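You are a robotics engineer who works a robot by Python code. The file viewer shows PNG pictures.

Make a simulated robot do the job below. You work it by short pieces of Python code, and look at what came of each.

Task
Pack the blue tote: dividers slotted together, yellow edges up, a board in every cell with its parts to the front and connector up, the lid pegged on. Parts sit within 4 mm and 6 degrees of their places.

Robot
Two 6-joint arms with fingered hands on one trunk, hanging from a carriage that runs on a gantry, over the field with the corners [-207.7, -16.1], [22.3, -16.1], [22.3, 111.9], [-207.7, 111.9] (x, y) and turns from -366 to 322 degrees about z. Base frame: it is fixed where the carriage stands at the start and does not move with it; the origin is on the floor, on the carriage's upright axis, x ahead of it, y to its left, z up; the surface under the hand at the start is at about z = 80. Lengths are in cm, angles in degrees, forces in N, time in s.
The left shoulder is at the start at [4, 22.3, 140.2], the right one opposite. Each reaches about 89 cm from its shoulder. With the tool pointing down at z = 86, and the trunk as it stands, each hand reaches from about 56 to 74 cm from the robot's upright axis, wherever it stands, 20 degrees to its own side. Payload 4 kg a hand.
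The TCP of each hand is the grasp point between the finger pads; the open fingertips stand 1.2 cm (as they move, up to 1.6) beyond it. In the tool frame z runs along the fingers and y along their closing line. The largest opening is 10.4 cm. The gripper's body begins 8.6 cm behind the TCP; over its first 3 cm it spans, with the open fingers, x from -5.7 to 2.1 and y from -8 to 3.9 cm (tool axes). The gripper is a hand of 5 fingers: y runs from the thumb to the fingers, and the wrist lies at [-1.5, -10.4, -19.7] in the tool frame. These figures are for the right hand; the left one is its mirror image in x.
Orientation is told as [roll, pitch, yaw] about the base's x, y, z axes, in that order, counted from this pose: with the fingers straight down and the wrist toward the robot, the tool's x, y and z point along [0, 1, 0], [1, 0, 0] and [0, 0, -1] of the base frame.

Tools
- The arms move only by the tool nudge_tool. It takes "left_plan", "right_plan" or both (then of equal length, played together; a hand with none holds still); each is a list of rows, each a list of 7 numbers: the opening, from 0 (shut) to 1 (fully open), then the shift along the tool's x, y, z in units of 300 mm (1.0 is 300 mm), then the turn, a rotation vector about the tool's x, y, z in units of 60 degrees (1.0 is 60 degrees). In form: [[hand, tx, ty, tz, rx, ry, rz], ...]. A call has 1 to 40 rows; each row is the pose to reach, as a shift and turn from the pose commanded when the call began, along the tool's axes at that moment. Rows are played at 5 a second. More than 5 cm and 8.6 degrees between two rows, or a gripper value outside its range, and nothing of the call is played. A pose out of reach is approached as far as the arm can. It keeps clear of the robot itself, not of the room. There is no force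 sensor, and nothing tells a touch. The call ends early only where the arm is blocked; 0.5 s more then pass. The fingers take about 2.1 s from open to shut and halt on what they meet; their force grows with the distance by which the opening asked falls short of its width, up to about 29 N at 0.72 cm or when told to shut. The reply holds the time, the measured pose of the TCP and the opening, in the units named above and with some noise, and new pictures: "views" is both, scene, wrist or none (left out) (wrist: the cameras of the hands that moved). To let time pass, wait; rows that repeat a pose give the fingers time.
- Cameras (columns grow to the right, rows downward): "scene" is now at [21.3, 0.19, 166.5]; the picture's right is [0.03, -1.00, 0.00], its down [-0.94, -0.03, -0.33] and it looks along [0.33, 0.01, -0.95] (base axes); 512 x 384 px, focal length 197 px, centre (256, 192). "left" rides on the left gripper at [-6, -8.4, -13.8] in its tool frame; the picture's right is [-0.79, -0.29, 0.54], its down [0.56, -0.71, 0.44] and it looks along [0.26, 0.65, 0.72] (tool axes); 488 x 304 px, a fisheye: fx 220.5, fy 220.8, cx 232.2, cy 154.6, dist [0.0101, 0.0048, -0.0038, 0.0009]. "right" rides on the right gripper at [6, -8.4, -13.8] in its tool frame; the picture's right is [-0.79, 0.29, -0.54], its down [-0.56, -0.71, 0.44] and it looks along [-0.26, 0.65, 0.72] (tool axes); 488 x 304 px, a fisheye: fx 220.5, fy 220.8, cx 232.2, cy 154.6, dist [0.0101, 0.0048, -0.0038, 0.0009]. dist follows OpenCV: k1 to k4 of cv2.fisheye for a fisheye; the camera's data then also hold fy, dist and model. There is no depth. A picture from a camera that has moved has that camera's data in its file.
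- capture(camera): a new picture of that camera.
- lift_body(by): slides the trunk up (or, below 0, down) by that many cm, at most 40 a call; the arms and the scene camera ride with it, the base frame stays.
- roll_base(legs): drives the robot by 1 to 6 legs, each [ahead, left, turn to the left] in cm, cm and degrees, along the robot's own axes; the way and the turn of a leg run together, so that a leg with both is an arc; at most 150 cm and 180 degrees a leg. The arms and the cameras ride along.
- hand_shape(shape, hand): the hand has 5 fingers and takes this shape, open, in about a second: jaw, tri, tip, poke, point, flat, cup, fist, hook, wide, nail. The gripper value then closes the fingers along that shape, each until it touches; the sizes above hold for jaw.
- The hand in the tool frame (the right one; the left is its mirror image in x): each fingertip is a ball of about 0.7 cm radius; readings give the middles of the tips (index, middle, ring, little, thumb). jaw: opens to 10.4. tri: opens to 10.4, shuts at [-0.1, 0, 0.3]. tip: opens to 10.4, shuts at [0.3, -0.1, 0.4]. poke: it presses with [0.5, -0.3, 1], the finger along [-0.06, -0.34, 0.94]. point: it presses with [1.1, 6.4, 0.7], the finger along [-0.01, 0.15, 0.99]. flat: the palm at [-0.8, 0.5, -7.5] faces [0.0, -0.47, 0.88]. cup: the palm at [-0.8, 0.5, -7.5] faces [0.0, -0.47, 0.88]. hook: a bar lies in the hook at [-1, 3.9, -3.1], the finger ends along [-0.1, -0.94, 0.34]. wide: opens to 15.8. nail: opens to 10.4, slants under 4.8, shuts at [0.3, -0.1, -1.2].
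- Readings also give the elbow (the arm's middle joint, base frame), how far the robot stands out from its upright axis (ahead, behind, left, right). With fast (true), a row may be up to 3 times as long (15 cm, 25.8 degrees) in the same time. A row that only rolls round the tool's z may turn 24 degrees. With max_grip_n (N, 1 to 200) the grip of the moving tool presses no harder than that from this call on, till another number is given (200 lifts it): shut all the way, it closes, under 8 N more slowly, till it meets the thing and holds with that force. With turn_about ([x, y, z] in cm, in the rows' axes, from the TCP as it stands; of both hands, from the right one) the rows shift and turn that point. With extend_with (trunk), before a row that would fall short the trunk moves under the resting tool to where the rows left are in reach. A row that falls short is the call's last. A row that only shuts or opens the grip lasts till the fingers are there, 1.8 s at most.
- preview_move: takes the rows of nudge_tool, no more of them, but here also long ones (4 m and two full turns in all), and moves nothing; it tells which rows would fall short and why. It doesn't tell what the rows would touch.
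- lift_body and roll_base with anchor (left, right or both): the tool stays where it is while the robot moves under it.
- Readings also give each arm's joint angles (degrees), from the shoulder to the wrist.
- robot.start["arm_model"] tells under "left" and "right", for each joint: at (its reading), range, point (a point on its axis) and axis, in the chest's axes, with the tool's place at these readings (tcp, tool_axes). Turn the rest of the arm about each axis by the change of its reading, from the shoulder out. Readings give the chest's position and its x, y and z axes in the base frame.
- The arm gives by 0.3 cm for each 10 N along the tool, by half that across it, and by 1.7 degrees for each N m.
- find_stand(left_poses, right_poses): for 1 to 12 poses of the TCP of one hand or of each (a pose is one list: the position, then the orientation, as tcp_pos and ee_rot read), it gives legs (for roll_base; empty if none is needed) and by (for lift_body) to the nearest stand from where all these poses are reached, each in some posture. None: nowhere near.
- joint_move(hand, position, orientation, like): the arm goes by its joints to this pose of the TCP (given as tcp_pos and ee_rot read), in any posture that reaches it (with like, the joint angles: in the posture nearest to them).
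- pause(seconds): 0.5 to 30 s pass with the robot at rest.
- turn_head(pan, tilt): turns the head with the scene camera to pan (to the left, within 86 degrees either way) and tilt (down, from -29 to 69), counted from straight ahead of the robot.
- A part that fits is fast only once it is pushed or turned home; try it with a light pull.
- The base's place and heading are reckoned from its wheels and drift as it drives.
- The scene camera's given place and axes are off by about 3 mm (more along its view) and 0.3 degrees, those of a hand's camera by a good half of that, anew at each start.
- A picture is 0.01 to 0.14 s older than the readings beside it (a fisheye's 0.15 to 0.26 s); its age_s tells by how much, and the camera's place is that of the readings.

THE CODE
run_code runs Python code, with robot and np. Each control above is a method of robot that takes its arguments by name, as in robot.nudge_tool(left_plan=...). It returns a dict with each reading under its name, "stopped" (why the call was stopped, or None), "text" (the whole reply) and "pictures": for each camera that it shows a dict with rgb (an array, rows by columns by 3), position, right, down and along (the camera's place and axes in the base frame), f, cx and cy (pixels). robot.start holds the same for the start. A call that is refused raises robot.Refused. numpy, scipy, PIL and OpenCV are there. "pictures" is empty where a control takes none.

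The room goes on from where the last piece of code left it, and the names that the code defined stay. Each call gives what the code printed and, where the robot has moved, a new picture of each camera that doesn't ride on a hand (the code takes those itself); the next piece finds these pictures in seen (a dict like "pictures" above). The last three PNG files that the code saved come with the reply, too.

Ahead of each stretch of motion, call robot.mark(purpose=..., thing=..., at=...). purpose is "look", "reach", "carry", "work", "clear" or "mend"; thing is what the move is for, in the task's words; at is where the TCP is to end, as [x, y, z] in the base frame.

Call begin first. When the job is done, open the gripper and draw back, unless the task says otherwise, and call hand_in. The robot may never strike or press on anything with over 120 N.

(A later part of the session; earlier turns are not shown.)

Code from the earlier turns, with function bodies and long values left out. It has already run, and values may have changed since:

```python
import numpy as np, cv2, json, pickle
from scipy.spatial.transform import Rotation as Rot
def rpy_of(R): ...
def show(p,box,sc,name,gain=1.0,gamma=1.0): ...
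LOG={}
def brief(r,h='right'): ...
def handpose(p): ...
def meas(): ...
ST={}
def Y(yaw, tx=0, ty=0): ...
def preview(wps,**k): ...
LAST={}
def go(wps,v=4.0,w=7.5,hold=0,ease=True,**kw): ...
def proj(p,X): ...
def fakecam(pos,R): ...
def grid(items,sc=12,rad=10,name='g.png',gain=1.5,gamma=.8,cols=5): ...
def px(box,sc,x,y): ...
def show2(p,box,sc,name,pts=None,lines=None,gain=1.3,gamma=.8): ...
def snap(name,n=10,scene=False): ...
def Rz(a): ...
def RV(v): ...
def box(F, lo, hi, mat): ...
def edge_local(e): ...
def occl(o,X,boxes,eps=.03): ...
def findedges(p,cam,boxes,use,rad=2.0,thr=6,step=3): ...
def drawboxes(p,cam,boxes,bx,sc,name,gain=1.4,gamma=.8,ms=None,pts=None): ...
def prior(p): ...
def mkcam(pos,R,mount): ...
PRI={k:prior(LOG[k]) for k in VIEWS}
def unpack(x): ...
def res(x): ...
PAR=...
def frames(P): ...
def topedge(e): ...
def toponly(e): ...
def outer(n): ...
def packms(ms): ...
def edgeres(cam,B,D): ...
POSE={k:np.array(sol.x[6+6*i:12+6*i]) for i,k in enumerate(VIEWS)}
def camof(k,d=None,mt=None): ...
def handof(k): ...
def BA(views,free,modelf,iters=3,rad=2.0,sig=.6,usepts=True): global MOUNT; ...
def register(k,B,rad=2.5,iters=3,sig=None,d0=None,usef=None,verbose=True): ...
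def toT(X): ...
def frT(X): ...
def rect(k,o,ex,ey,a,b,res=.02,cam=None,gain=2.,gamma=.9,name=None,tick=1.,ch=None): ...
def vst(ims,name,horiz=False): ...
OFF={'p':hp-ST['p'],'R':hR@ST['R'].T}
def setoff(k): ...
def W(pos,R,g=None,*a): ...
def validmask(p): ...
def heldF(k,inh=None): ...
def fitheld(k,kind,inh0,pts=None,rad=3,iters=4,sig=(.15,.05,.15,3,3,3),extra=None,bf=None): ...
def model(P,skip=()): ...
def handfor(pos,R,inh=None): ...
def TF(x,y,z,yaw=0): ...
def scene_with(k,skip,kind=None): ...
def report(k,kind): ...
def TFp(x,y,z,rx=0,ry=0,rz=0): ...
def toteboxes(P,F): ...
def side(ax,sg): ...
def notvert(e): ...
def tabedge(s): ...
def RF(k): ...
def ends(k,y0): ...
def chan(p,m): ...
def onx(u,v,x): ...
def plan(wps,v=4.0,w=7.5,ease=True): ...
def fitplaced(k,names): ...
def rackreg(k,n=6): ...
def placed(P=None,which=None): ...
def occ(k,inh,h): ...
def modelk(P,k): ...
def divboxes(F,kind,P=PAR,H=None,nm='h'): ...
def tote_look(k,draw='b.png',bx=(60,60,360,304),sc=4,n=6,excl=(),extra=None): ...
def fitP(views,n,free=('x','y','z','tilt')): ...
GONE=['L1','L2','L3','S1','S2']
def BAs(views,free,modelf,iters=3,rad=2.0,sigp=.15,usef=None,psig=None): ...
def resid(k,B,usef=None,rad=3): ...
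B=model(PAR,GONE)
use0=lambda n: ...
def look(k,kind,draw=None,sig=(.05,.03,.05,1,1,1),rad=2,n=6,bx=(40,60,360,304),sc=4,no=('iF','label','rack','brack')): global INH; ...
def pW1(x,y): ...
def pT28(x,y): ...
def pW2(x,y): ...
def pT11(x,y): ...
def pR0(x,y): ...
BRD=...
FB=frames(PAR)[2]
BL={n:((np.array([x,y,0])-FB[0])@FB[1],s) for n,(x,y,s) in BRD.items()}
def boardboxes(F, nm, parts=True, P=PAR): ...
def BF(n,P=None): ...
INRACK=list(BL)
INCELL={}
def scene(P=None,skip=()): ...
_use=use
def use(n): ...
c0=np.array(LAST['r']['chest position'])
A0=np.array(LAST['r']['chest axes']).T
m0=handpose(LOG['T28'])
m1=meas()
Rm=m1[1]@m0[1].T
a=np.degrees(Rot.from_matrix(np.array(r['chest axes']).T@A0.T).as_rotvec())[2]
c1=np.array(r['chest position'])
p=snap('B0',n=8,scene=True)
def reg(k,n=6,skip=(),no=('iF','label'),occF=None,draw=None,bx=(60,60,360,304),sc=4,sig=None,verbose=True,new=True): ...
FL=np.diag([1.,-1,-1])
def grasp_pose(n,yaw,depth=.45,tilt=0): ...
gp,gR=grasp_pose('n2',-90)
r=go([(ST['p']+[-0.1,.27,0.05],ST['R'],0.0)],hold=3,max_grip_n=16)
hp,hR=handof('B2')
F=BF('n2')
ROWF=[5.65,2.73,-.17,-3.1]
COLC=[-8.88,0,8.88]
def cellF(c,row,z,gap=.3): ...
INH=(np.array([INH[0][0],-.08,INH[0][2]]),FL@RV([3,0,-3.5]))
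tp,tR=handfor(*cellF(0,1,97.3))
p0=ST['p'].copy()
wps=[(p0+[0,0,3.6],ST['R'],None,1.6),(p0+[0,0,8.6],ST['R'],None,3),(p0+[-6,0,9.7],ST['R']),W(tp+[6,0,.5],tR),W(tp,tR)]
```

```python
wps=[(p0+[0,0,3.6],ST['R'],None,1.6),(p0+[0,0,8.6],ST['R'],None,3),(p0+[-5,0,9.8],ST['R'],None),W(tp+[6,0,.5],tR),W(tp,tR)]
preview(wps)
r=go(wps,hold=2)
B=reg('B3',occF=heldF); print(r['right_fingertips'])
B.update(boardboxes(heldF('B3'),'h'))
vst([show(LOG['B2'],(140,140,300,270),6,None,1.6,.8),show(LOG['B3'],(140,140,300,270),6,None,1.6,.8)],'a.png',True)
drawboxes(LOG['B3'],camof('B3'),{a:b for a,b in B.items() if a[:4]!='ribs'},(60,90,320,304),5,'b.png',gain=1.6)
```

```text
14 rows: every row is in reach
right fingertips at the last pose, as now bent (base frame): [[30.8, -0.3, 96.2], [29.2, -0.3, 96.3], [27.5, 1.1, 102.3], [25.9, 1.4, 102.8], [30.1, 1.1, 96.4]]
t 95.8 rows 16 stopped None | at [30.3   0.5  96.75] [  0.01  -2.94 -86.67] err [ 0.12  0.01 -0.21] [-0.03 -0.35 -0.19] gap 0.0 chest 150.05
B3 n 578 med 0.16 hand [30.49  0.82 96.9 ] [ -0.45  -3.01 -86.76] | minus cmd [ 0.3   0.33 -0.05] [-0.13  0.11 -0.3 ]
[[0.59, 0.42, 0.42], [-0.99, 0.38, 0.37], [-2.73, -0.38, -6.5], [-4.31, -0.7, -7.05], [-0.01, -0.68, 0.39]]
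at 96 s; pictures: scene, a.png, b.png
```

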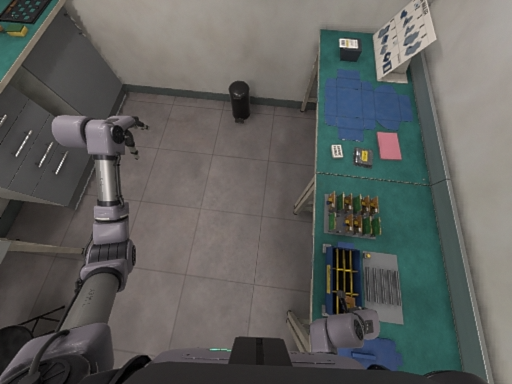

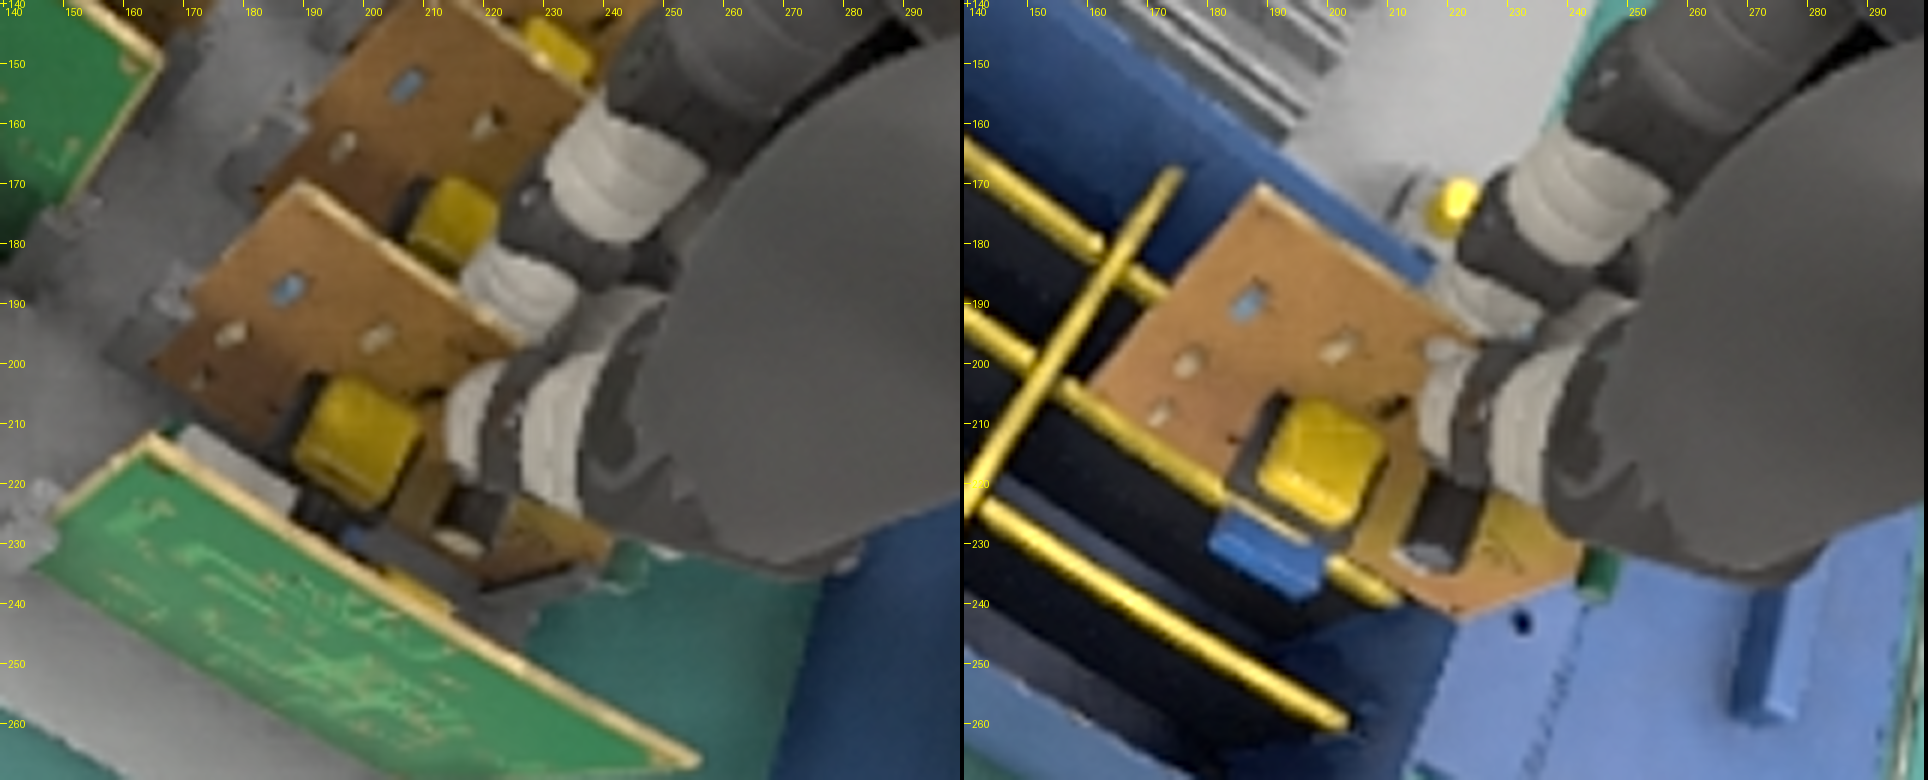

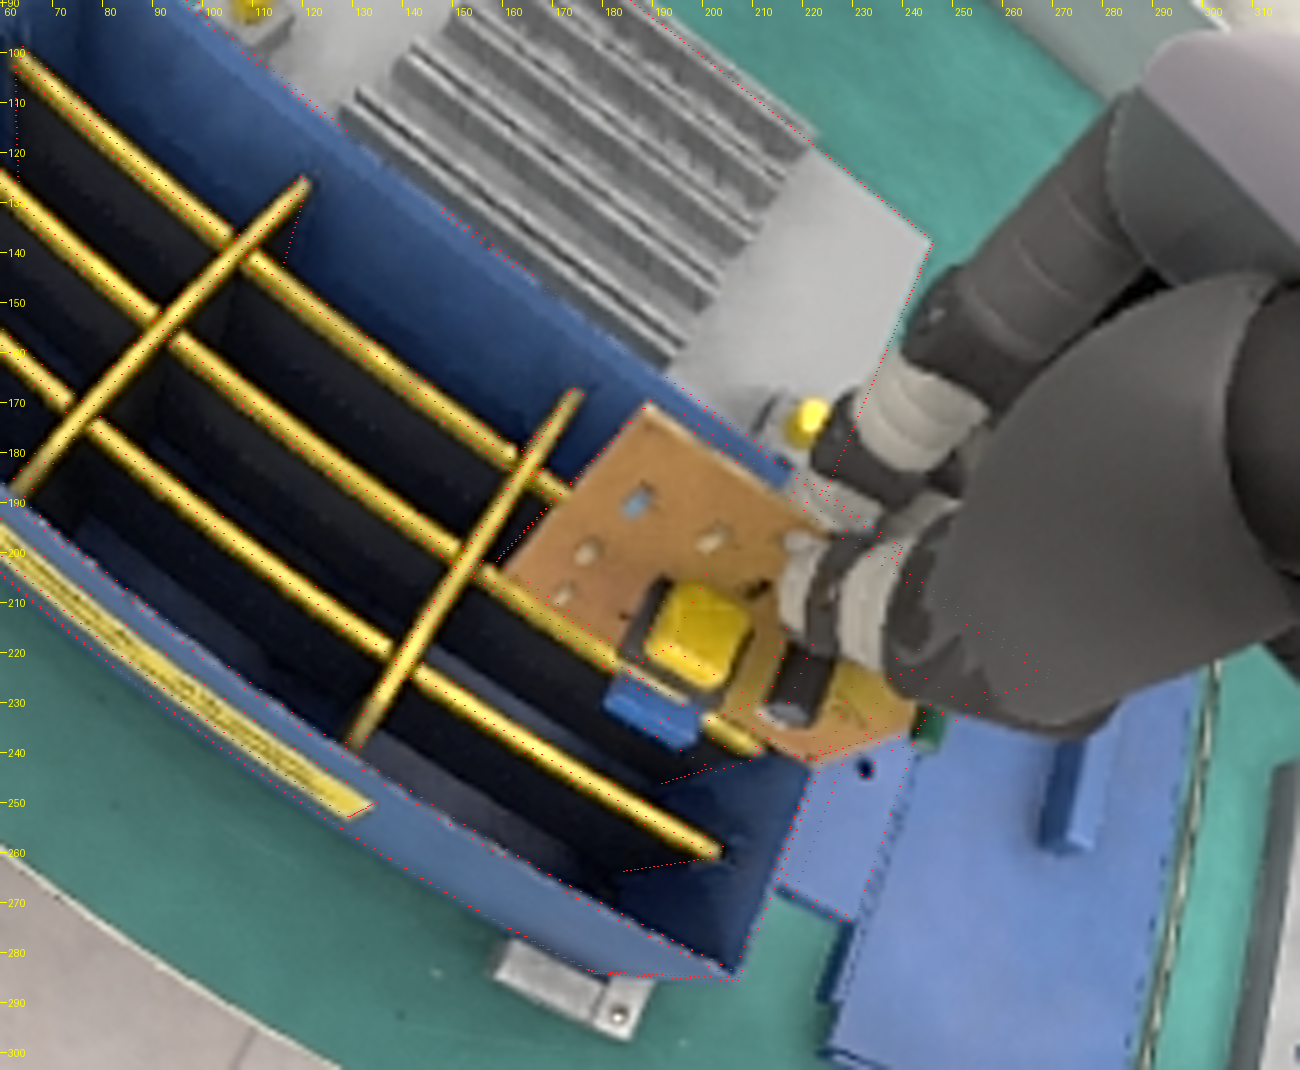

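```python
_chan=chan
def chan(p,m):
    if m in('tan','grn'):
        key='ch_'+m
        if key not in p:
            a=p['fl']; R,G,B=a[...,0],a[...,1],a[...,2]; p[key]=(R-G) if m=='tan' else np.minimum(G-R,G-B)
        return p[key]
    return _chan(p,m)
def heldboxes(F,side,P=PAR):
    if side=='tan':
        B=boardboxes(F,'h',True,P); B['bh']=B['bh'][:3]+('tan',)
    else: B={'bh':box(F,[-P['bL'],-P['bT']-.002,-P['bH']],[P['bL'],-P['bT'],0],'grn')}
    return B
_use2=use
def use(n):
    if n=='bh': return True
    return _use2(n)
def fitboard(k,side,inh,rad=4,sig=(.06,.04,.06,4,3,4)):
    return fitheld(k,'B',inh,rad=rad,iters=5,sig=sig,bf=lambda F:heldboxes(F,side))
def breport(k):
    F=heldF(k); h,H=PAR['bL'],PAR['bH']
    for nm,a in(('top',[0,0,0]),('bot+',[h,0,-H]),('bot-',[-h,0,-H])): print(nm,toT(F[0]+F[1]@np.array(a)),end='  ')
    print('rot',Rot.from_matrix(frames(PAR)[0][1].T@F[1]).as_euler('xyz',degrees=True))
inh0=INH
for bL,bH in((3.9,7.65),(3.85,7.65),(3.8,7.65),(3.85,7.8),(3.85,7.5)):
    PAR['bL'],PAR['bH']=bL,bH; print(bL,bH,end=' '); INH=fitboard('B3','tan',inh0); breport('B3')
PAR['bL'],PAR['bH']=3.85,7.65
INH=fitboard('B3','tan',inh0)
B=heldboxes(heldF('B3'),'tan'); drawboxes(LOG['B3'],camof('B3'),B,(150,160,260,250),11,'b.png',gain=1.6,ms=findedges(LOG['B3'],camof('B3'),B,use))
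```

```text
3.9 7.65 held: n 41 med 0.21 d [ 0.03  0.02 -0.02  3.29  1.48  3.2 ] +- [0.02 0.03 0.05 0.29 0.37 0.46]
top [-8.57  1.03 97.38]  bot+ [-4.93  1.66 89.62]  bot- [-12.72   1.25  89.86]  rot [3.32 1.75 2.99]
3.85 7.65 held: n 40 med 0.23 d [ 0.07  0.04 -0.05  3.41  1.45  2.31] +- [0.02 0.03 0.05 0.27 0.37 0.49]
top [-8.53  1.04 97.35]  bot+ [-4.94  1.63 89.6 ]  bot- [-12.63   1.35  89.83]  rot [3.42 1.74 2.1 ]
3.8 7.65 held: n 38 med 0.20 d [ 0.11  0.06 -0.09  3.52  1.37  1.28] +- [0.02 0.03 0.05 0.26 0.38 0.52]
top [-8.5   1.06 97.31]  bot+ [-4.94  1.6  89.56]  bot- [-12.53   1.45  89.79]  rot [3.52 1.69 1.07]
3.85 7.8 held: n 38 med 0.18 d [ 0.06  0.04 -0.07  2.96  1.45  1.7 ] +- [0.02 0.03 0.05 0.26 0.37 0.49]
top [-8.54  1.05 97.33]  bot+ [-4.95  1.55 89.42]  bot- [-12.64   1.35  89.66]  rot [2.96 1.77 1.49]
3.85 7.5 held: n 41 med 0.24 d [ 0.08  0.03 -0.04  3.92  1.4   2.83] +- [0.02 0.03 0.05 0.29 0.38 0.48]
top [-8.53  1.03 97.36]  bot+ [-4.92  1.71 89.77]  bot- [-12.61   1.36  89.99]  rot [3.94 1.66 2.62]
held: n 40 med 0.23 d [ 0.07  0.04 -0.05  3.41  1.45  2.31] +- [0.02 0.03 0.05 0.27 0.37 0.49]
at 96 s; pictures: b.png
```

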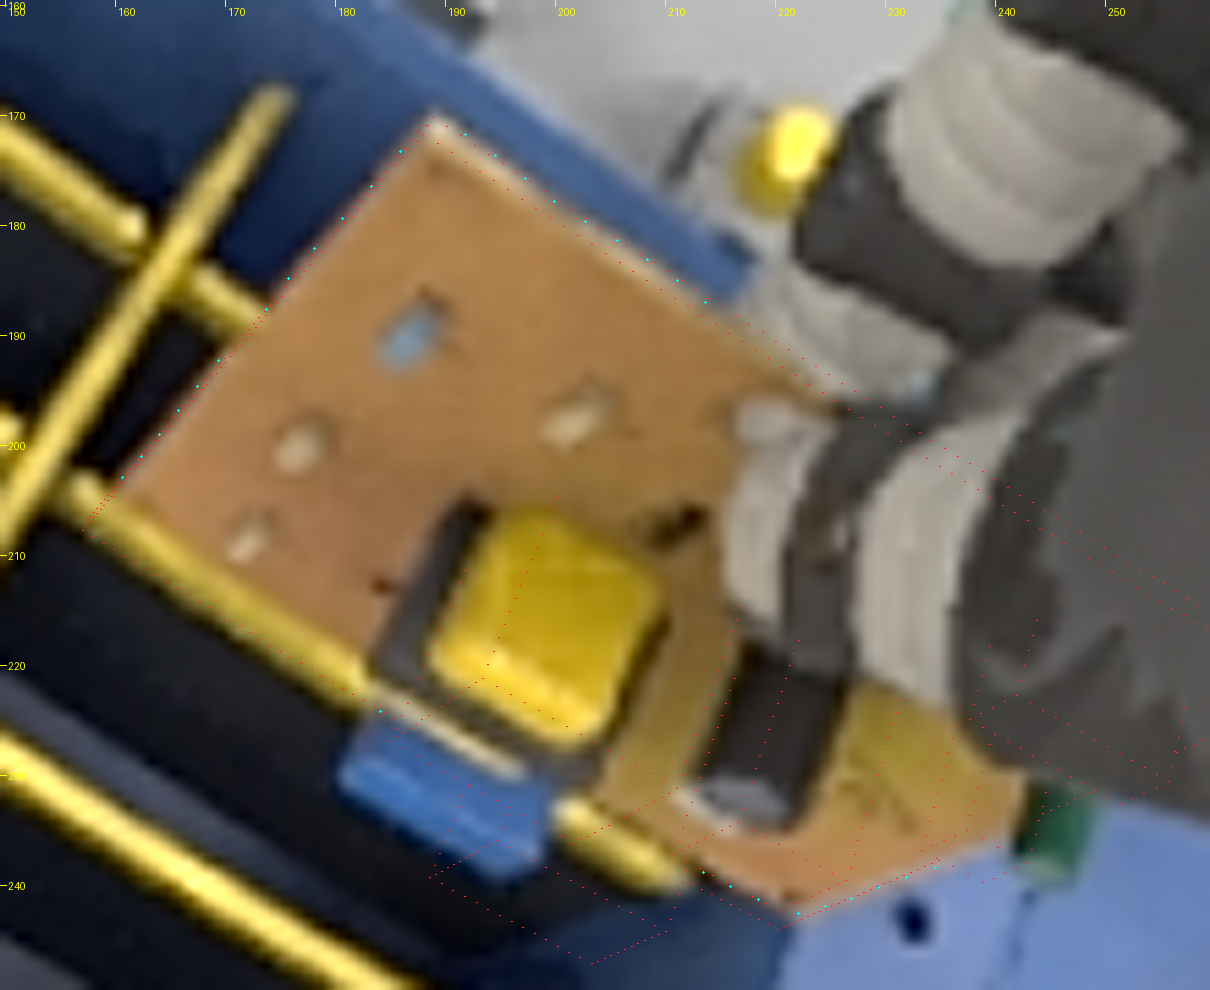

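```python
def chan(p,m):
    if m in('tan','grn'):
        key='ch2_'+m
        if key not in p:
            a=p['fl']; R,G,B=a[...,0],a[...,1],a[...,2]
            p[key]=(R-G)-.8*np.clip((G-B)-1.1*(R-G).clip(0),0,None) if m=='tan' else np.minimum(G-R,G-B)
        return p[key]
    return _chan(p,m)
for bL,bH in((3.9,7.65),(3.85,7.65),(3.85,7.5)):
    PAR['bL'],PAR['bH']=bL,bH; print(bL,bH,end=' '); INH=fitboard('B3','tan',inh0,rad=3); breport('B3')
PAR['bL'],PAR['bH']=3.87,7.65
INH=fitboard('B3','tan',inh0,rad=3)
B=heldboxes(heldF('B3'),'tan'); drawboxes(LOG['B3'],camof('B3'),B,(150,160,260,250),9,'b.png',gain=1.6,ms=findedges(LOG['B3'],camof('B3'),B,use))
F=BF('f1')
vst([rect('B0',F[0]+[0,0,-z],F[1][:,0],F[1][:,1],(-5,5),(-1,3),res=.012,gain=1.5,tick=.5)[0] for z in(2.9,5.7)],'a.png')
```

```text
3.9 7.65 held: n 39 med 0.10 d [ 0.01  0.03 -0.05  0.72  1.91  0.66] +- [0.02 0.03 0.05 0.22 0.33 0.36]
top [-8.59  1.08 97.35]  bot+ [-4.99  1.2  89.55]  bot- [-12.79   1.14  89.86]  rot [0.71 2.26 0.42]
3.85 7.65 held: n 39 med 0.10 d [ 0.06  0.04 -0.05  0.72  2.09  0.18] +- [0.02 0.03 0.05 0.22 0.34 0.38]
top [-8.54  1.09 97.35]  bot+ [-5.02  1.18 89.54]  bot- [-12.71   1.19  89.87]  rot [ 0.69  2.45 -0.06]
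3.85 7.5 held: n 39 med 0.10 d [ 0.06  0.04 -0.06  1.25  1.92  0.4 ] +- [0.02 0.03 0.05 0.23 0.34 0.37]
top [-8.54  1.08 97.34]  bot+ [-4.99  1.26 89.69]  bot- [-12.69   1.23  90.  ]  rot [1.23 2.28 0.17]
held: n 39 med 0.10 d [ 0.04  0.04 -0.05  0.71  2.02  0.36] +- [0.02 0.03 0.05 0.22 0.33 0.37]
at 96 s; pictures: b.png, a.png
```

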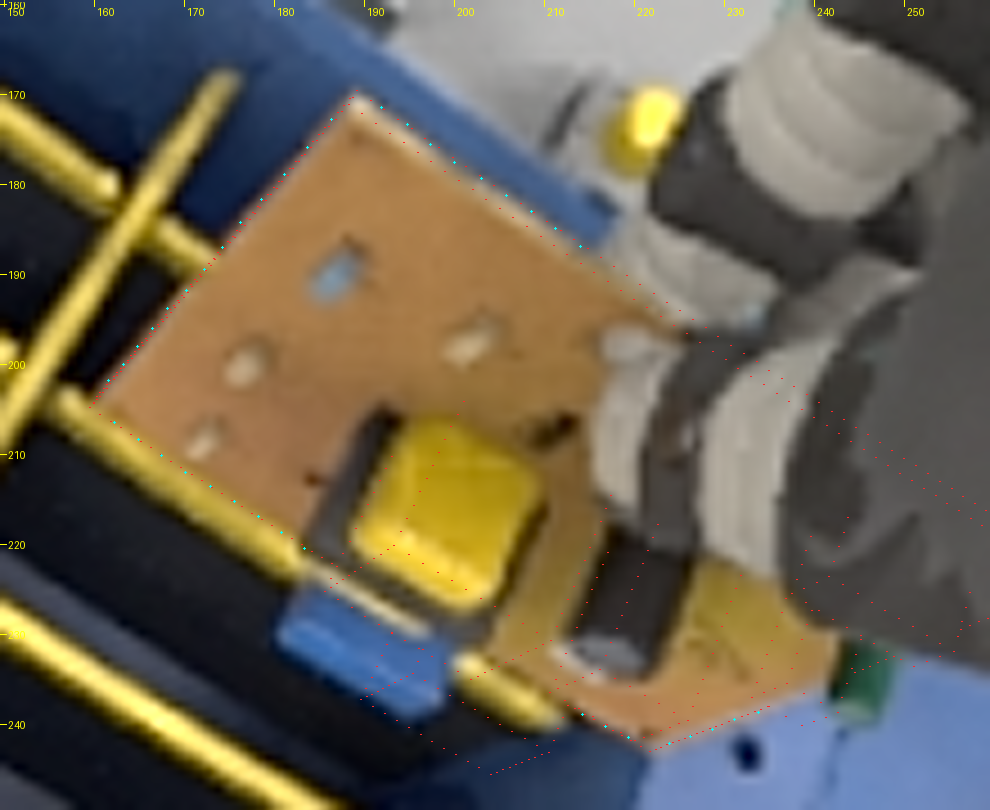

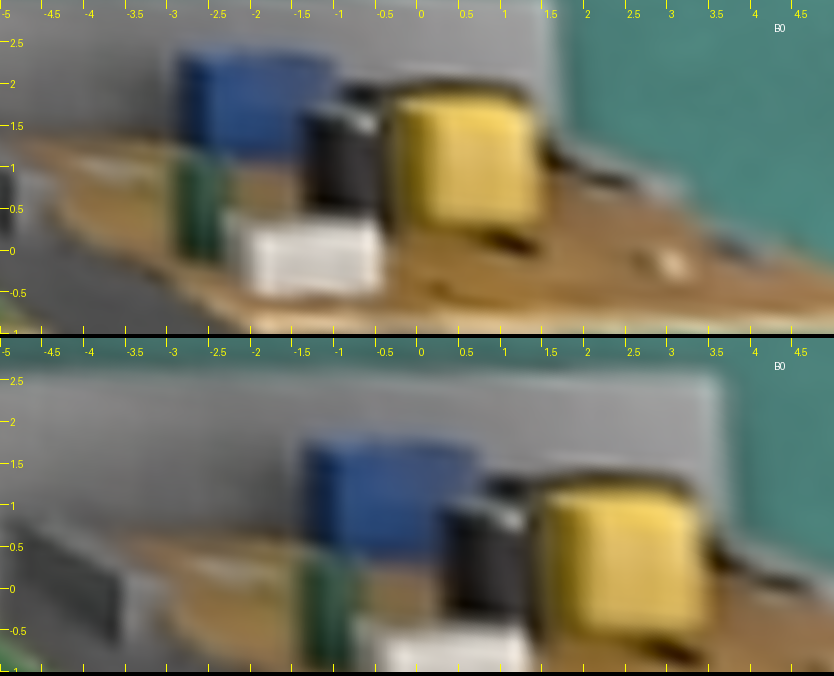

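```python
def boardboxes(F,nm,parts=True,P=PAR):
    B={'b'+nm:box(F,[-P['bL'],-P['bT'],-P['bH']],[P['bL'],P['bT'],0],'yellow')}
    if parts:
        B['pT'+nm]=box(F,[-.45,0,-4.6],[1.55,1.75,-2.8],'x'); B['pC'+nm]=box(F,[-3.4,0,-1.5],[-1.95,.8,-.9],'x')
        B['pK'+nm]=box(F,[-2.0,0,-3.8],[-1.0,1.7,-2.8],'x'); B['pB'+nm]=box(F,[-1.1,0,-6.8],[1.0,1.45,-5.3],'x'); B['pG'+nm]=box(F,[-3.1,0,-2.7],[-2.5,1.3,-2.1],'x')
    return B
COLC=[-8.9,0,8.9]
def cellF(c,row,z,gap=.28): return TF(COLC[c],ROWF[row]-1.75-gap,z)
def blook(k,side,rad=2.5,sig=(.04,.03,.04,1.5,1.5,1.5),draw='b.png'):
    global INH
    B=reg(k,occF=heldF); INH=fitboard(k,side,INH,rad=rad,sig=sig); breport(k)
    print('inh',INH[0],Rot.from_matrix((FL if side=='tan' else FL@Rz(180)).T@INH[1]).as_euler('xyz',degrees=True))
    if draw:
        B={a:b for a,b in B.items() if a[:4]!='ribs' and a[0]!='p'}; B.update(heldboxes(heldF(k),side)); drawboxes(LOG[k],camof(k),B,(100,120,300,290),5,draw,gain=1.6)
setoff('B3'); print(OFF['p'])
OFF['p']=np.array([.25,.25,-.1])
w1=W(*handfor(*cellF(0,1,96.2))); w2=W(*handfor(*cellF(0,1,94.7)))
r=go([(w1[0],w1[1],None,.8),(w2[0],w2[1],None,.7)],w=3,hold=2,ease=False)
blook('B4','tan')
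```

```text
[ 0.3   0.33 -0.05]
t 97.1 rows 6 stopped None | at [29.93 -0.08 94.4 ] [  2.53  -4.22 -86.72] err [ 0.02 -0.26  0.04] [-0.48 -0.55  0.03] gap 0.0 chest 150.06
B4 n 619 med 0.21 hand [30.21  0.09 94.56] [  2.25  -4.19 -86.8 ] | minus cmd [ 0.3  -0.09  0.2 ] [-0.48 -0.27 -0.08]
held: n 41 med 0.14 d [ 0.01 -0.01  0.03  1.73  3.66 -0.78] +- [0.02 0.02 0.03 0.23 0.33 0.38]
top [-8.78  0.33 95.02]  bot+ [-5.36  0.48 87.16]  bot- [-13.08   0.55  87.61]  rot [ 1.37  3.29 -0.52]
inh [ 0.04 -0.07 -0.47] [ 5.42  5.8  -3.51]
at 97 s; pictures: scene, b.png
```

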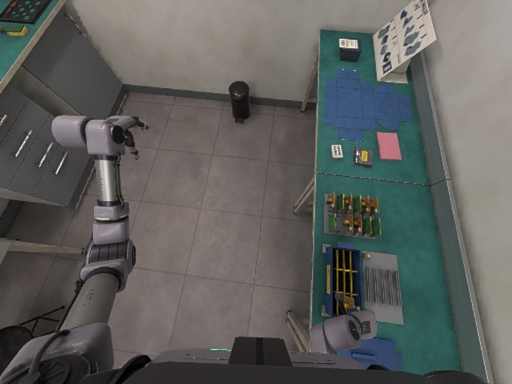

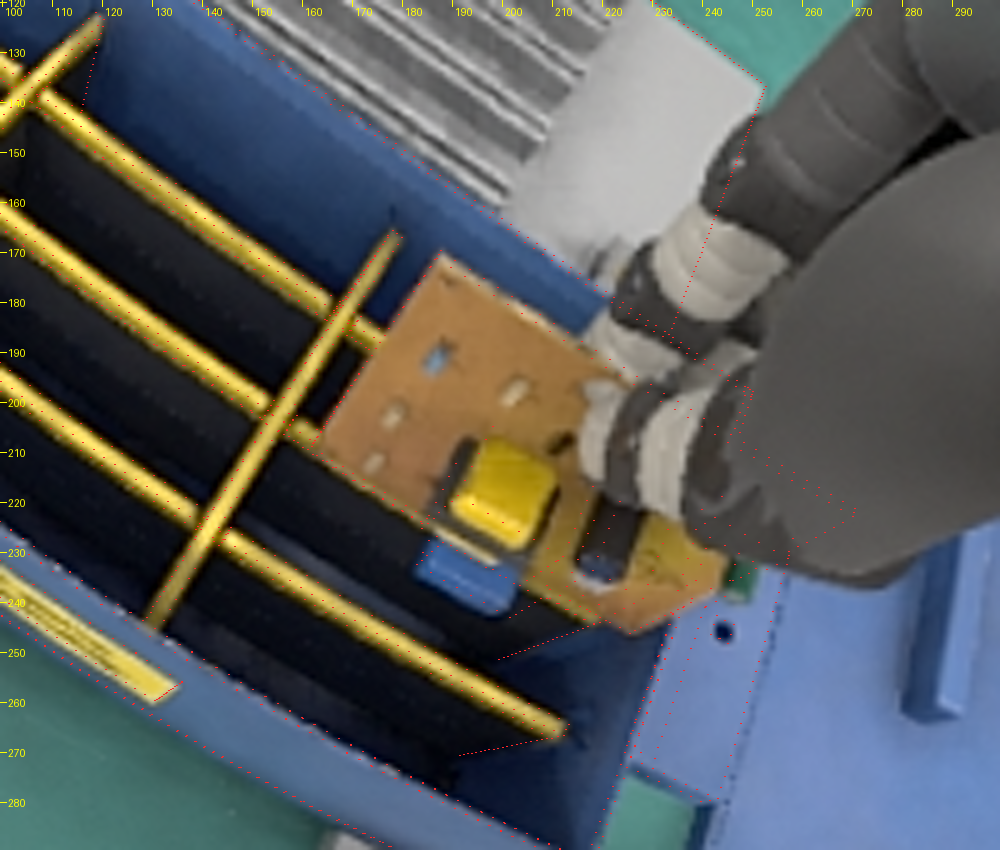

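```python
print(LOG['B3']['tips'][[0,1,4]].tolist(),LOG['B4']['tips'][[0,1,4]].tolist())
OFF['p']=np.array([.28,0.05,.1])
w2=W(*handfor(*cellF(0,1,94.8)))
r=go([(w2[0],w2[1],None,.4)],w=2.5,hold=2,ease=False)
blook('B5','tan',rad=3,sig=(.04,.03,.04,2,3,2)); print(LOG['B5']['tips'][[0,1,4]].tolist())
vst([show(LOG[k],(190,140,280,240),7,None,1.6,.8) for k in('B3','B4','B5')],'a.png',True)
```

```text
[[0.59, 0.42, 0.42], [-0.99, 0.38, 0.37], [-0.01, -0.68, 0.39]] [[0.59, 0.42, 0.42], [-0.99, 0.38, 0.37], [0.01, -0.68, 0.2]]
t 98.0 rows 4 stopped None | at [30.08  0.07 94.37] [  5.76  -5.45 -86.28] err [ 0.24 -0.33  0.13] [-0.15 -0.55  0.19] gap 0.0 chest 150.06
B5 n 606 med 0.22 hand [30.17  0.32 94.45] [  5.23  -5.51 -86.52] | minus cmd [ 0.33 -0.08  0.21] [-0.24 -0.03 -0.1 ]
held: n 41 med 0.16 d [ 0.04 -0.02  0.05 -0.53  3.51 -0.66] +- [0.02 0.02 0.03 0.22 0.35 0.4 ]
top [-8.75  0.56 94.95]  bot+ [-5.39  0.48 87.07]  bot- [-13.11   0.57  87.57]  rot [-0.31  3.75 -0.68]
inh [ 0.14 -0.04 -0.5 ] [ 4.85  9.35 -3.86]
[[0.65, 0.44, 0.52], [-0.99, 0.38, 0.37], [0.08, -0.69, 0.24]]
at 98 s; pictures: scene, b.png, a.png
```

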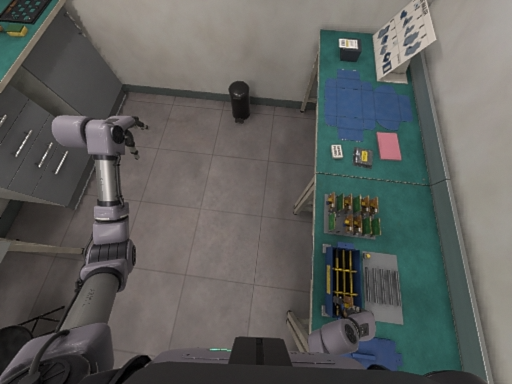

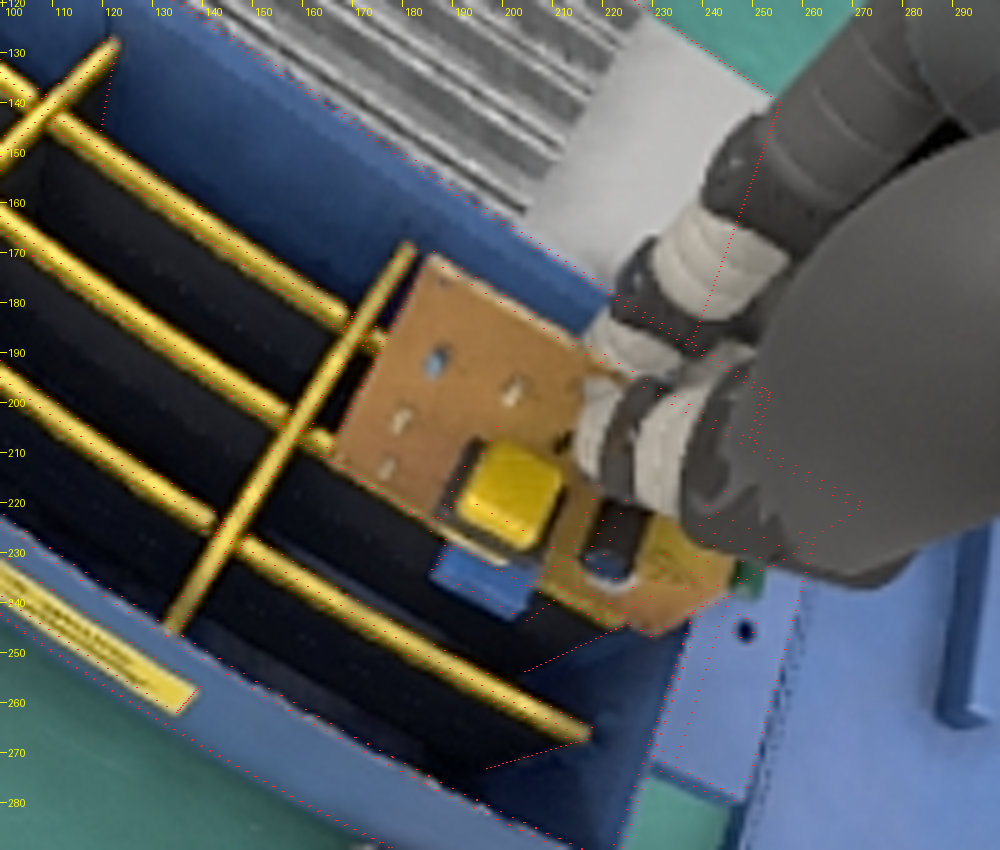

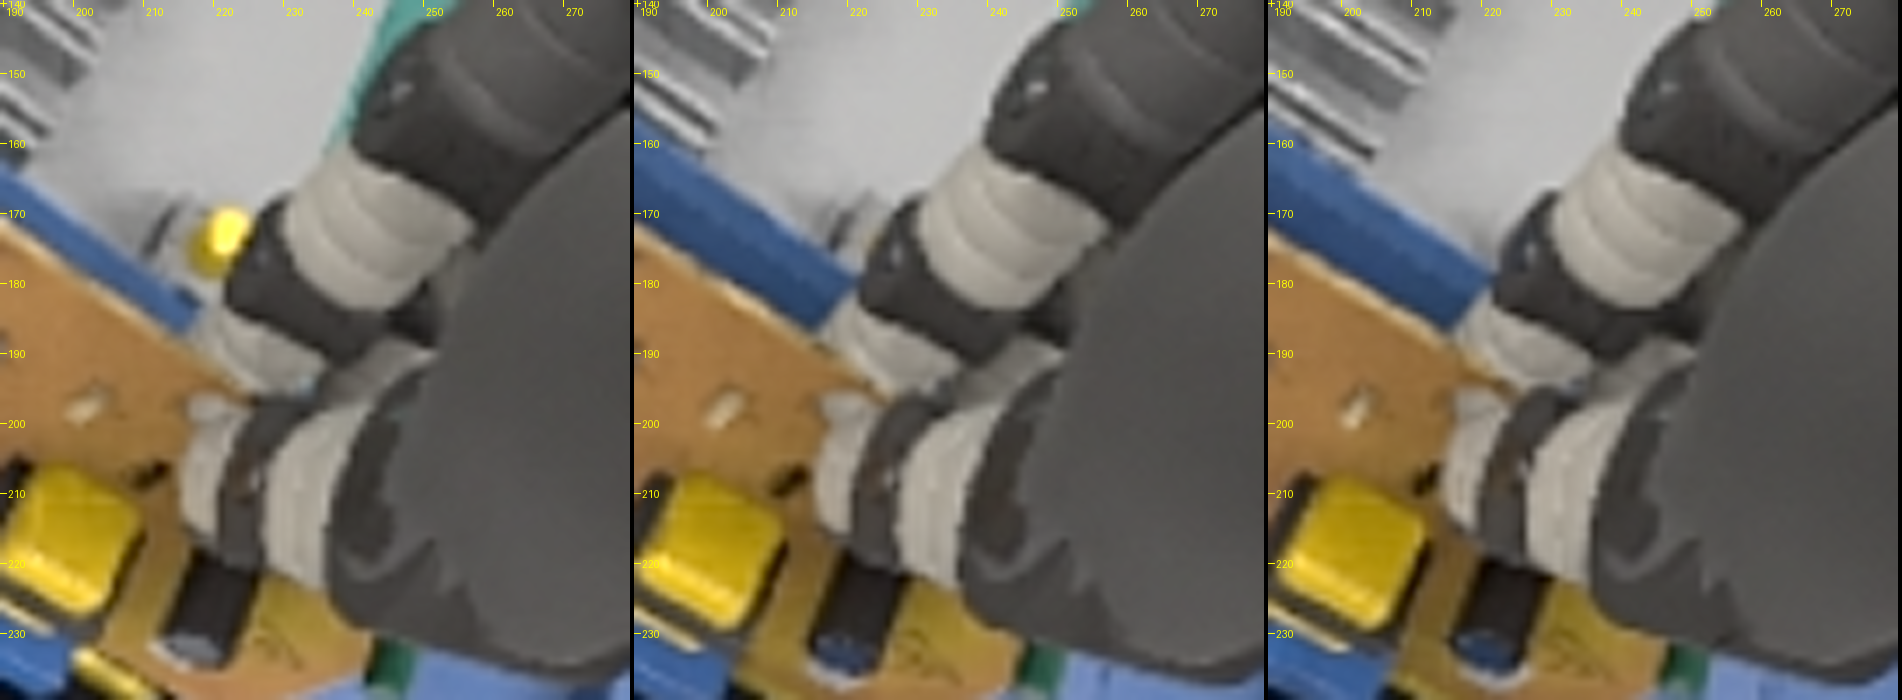

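```python
robot.mark(purpose='mend',thing='board',at=[30.2,0.7,95])
p0=ST['p'].copy()
r=go([(p0+[0,0.05,.6],ST['R'],None,.4),(p0+[0.05,.3,.8],ST['R'],None,.3)],hold=2,ease=False)
blook('B6','tan',rad=4,sig=(.06,.03,.06,3,5,3))
```

```text
t 99.2 rows 5 stopped None | at [29.82  0.37 94.83] [  5.58  -5.43 -86.41] err [-0.07 -0.32 -0.21] [-0.14 -0.38  0.05] gap 0.0 chest 150.05
B6 n 589 med 0.20 hand [29.99  0.65 94.93] [  5.24  -5.48 -86.41] | minus cmd [ 0.1  -0.04 -0.1 ] [-0.2  -0.05  0.02]
held: n 39 med 0.10 d [-0.02  0.01 -0.01  2.   -5.39  3.26] +- [0.02 0.02 0.04 0.21 0.34 0.36]
top [-9.03  0.87 95.44]  bot+ [-4.96  1.29 87.91]  bot- [-12.68   0.94  87.68]  rot [ 1.78 -1.69  2.63]
inh [ 0.03 -0.02 -0.51] [ 7.15  3.65 -1.16]
at 99 s; pictures: scene, b.png
```

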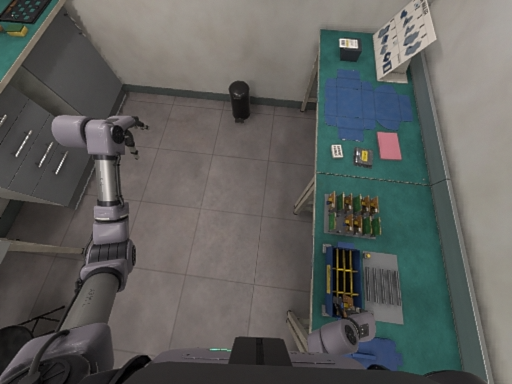

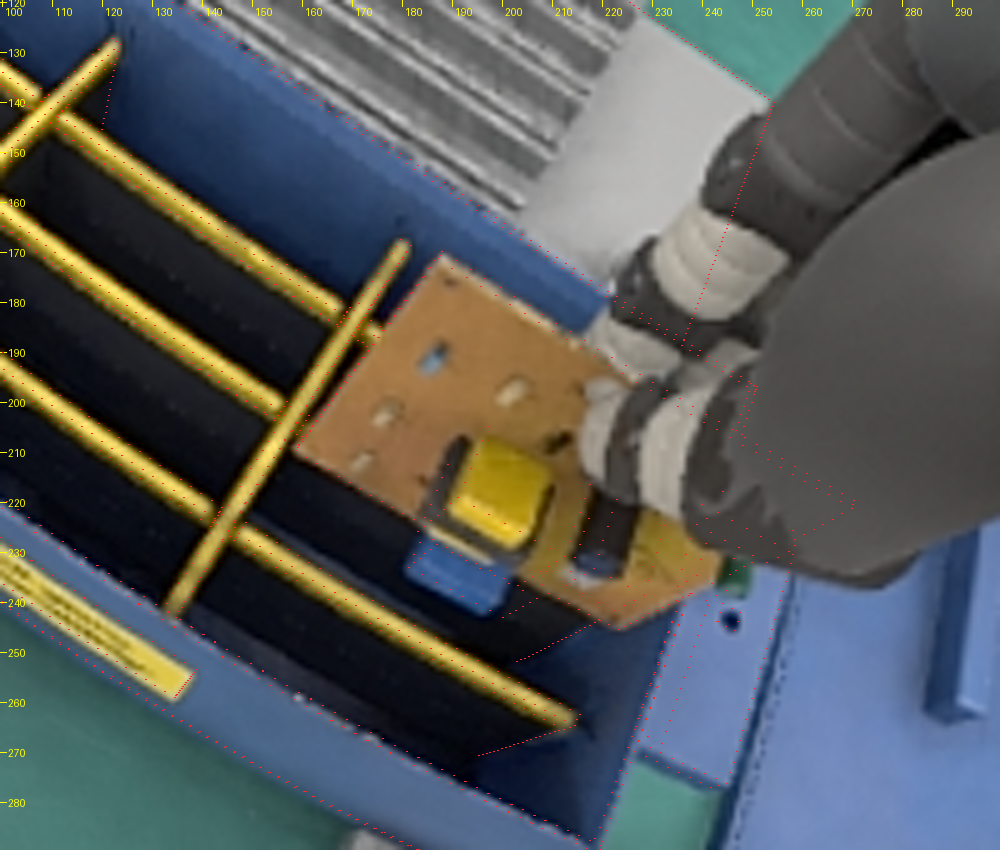

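```python
robot.mark(purpose='carry',thing='board',at=[30.2,0.7,88.7])
setoff('B6'); OFF['p']=np.array([.15,-.05,-.08])
w1=W(*handfor(*cellF(0,1,95.4,gap=.15))); w2=W(*handfor(*cellF(0,1,94.5,gap=.15)))
dx=np.array([.13,0,0])
r=go([(w1[0]+dx,w1[1],None,.4),(w2[0]+dx,w2[1],None,.5)],w=2,hold=2,ease=False)
blook('B7','tan',rad=3,sig=(.04,.03,.04,2,3,2))
```

```text
t 100.7 rows 6 stopped None | at [30.01  0.47 93.92] [  4.    -7.32 -88.72] err [-0.08 -0.18 -0.16] [-0.29 -0.54  0.23] gap 0.0 chest 150.05
B7 n 580 med 0.22 hand [30.17  0.65 94.05] [  3.57  -7.4  -88.81] | minus cmd [ 0.08 -0.   -0.03] [-0.38 -0.11  0.08]
held: n 40 med 0.11 d [ 0.    0.01 -0.    0.13  0.37 -0.47] +- [0.02 0.02 0.03 0.22 0.3  0.36]
top [-8.83  0.89 94.55]  bot+ [-5.    0.85 86.88]  bot- [-12.74   0.91  86.92]  rot [-0.04  0.3  -0.4 ]
inh [ 0.04 -0.03 -0.5 ] [ 7.25  4.08 -1.58]
at 101 s; pictures: scene, b.png
```

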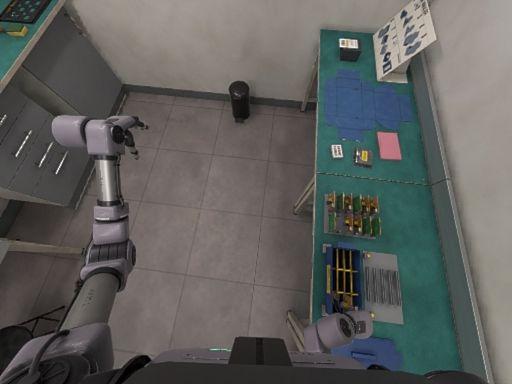

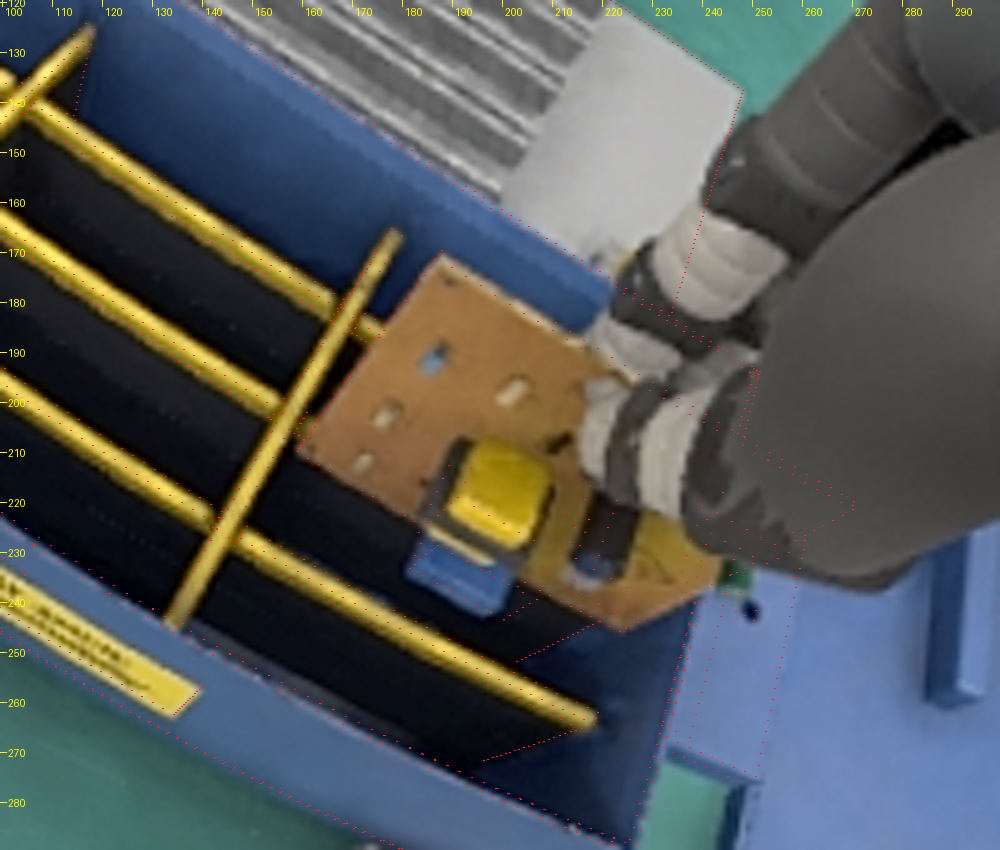

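```python
p0=ST['p'].copy()
r=go([(p0+[0,-.18,-2.0],ST['R'],None,.8),(p0+[0,-.18,-4.2],ST['R'],None,.9),(p0+[0,-.12,-6.2],ST['R'],None,.9)],hold=2,ease=False)
blook('B8','tan',rad=2,sig=(.02,.02,.04,.7,1,.7))
```

```text
t 102.8 rows 10 stopped None | at [30.19  0.16 87.77] [  4.1  -7.3 -88.6] err [ 0.1  -0.37 -0.11] [-0.27 -0.63  0.36] gap 0.0 chest 150.06
B8 n 565 med 0.21 hand [30.35  0.39 87.83] [  3.76  -7.45 -88.84] | minus cmd [ 0.26 -0.14 -0.05] [-0.42 -0.3   0.08]
held: n 13 med 0.66 d [ 0.01  0.01 -0.03 -0.16  1.1   0.49] +- [0.02 0.02 0.04 0.69 0.42 0.65]
top [-8.63  0.64 88.3 ]  bot+ [-4.93  0.61 80.57]  bot- [-12.66   0.6   80.73]  rot [-0.25  1.22  0.09]
inh [ 0.07 -0.05 -0.47] [ 7.14  5.12 -0.94]
at 103 s; pictures: scene, b.png
```

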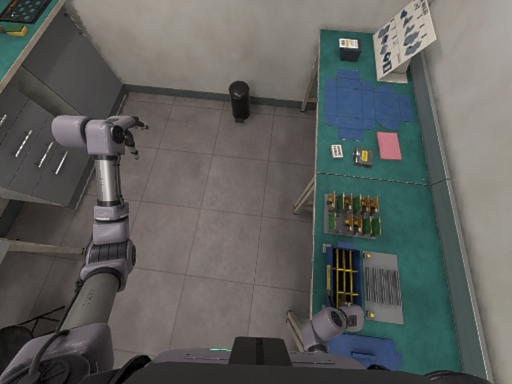

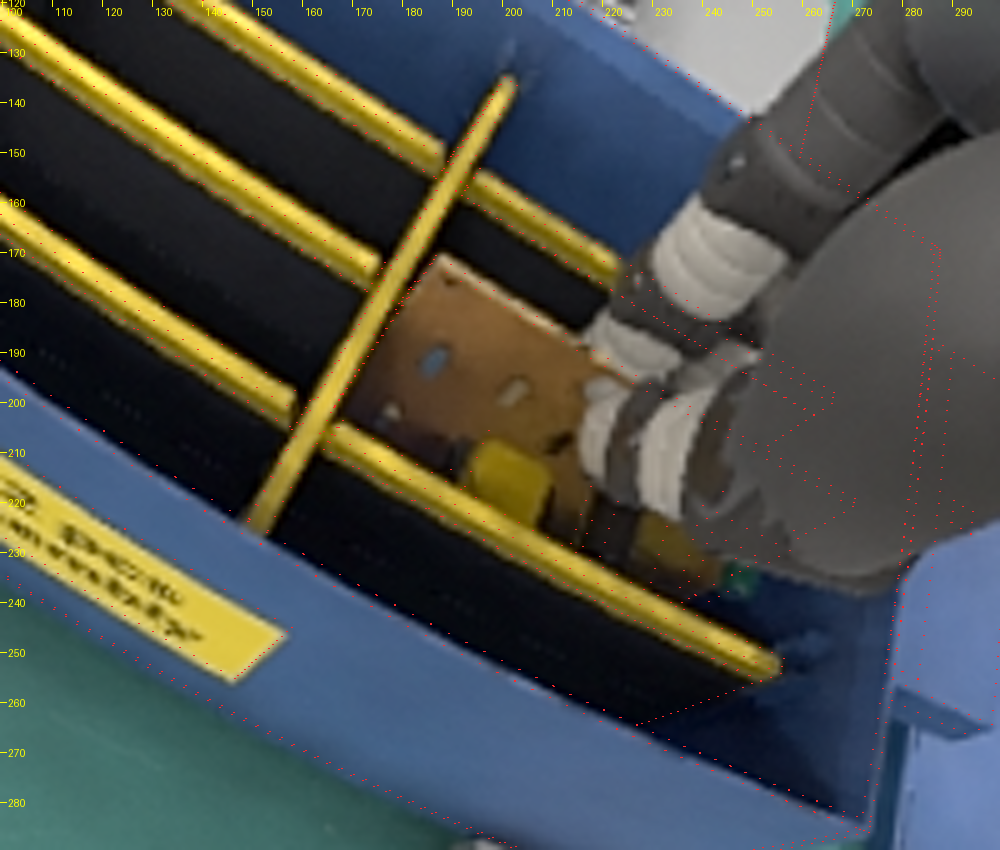

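```python
p0=ST['p'].copy()
robot.mark(purpose='clear',thing='board',at=[30.3,0.5,91])
r=go([(p0+[-.05,.14,-.1],ST['R'],None)],ease=False)
r=go([(ST['p'],ST['R'],.125)])
p0=ST['p'].copy()
r=go([(p0+[0,0,2.5],ST['R'],None,2),(p0+[1.5,0,4.5],ST['R'],None)],hold=1)
INCELL['n2']=(np.array([-8.7,.75,88.05]),np.eye(3))
def fitcell(k,n,rad=4):
    """top edge and upper side edges of a board in its cell"""
    FT=frames(PAR)[0]; l,R=INCELL[n]; hp,hR=handof(k); F=(FT[0]+FT[1]@l,FT[1]@R)
    tanside=(camof(k)['position']-F[0])@F[1][:,1]>0
    ex_=scene(skip=(n,))
    inh=fitheld(k,'B',(hR.T@(F[0]-hp),hR.T@F[1]),rad=rad,iters=5,sig=(.3,.4,.1,4,.5,3),extra=ex_,bf=lambda F:heldboxes(F,'tan' if tanside else 'grn'))
    G=heldF(k,inh); INCELL[n]=(toT(G[0]),FT[1].T@G[1]); print(n,INCELL[n][0],Rot.from_matrix(INCELL[n][1]).as_euler('xyz',degrees=True))
reg('B9',skip=('n2',)); fitcell('B9','n2')
drawboxes(LOG['B9'],camof('B9'),{a:b for a,b in scene().items() if a[:4]!='ribs' and a[0]!='p'},(120,140,300,304),6,'b.png',gain=1.8)
```

```text
t 103.3 rows 1 stopped None | at [30.2   0.34 87.71] [  3.93  -7.39 -88.65] err [ 0.16 -0.33 -0.07] [-0.36 -0.47  0.29] gap 0.0 chest 150.06
t 104.8 rows 1 stopped None | at [30.11  0.35 87.6 ] [  4.02  -7.42 -88.7 ] err [ 0.07 -0.32 -0.18] [-0.39 -0.56  0.25] gap 1.51 chest 150.05
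t 106.0 rows 4 stopped None | at [31.56  0.39 91.96] [  3.95  -7.33 -88.71] err [ 0.02 -0.28 -0.32] [-0.29 -0.49  0.22] gap 1.48 chest 150.05
B9 n 669 med 0.27 hand [31.73  0.61 92.06] [  3.67  -7.33 -88.78] | minus cmd [ 0.19 -0.06 -0.22] [-0.31 -0.21  0.13]
held: n 10 med 0.21 d [ 0.18  0.45 -0.02 -0.46  0.02 -0.54] +- [0.06 0.1  0.1  3.93 0.5  1.57]
n2 [-8.52  1.21 88.03] [-0.46  0.02 -0.54]
at 106 s; pictures: scene, b.png
```

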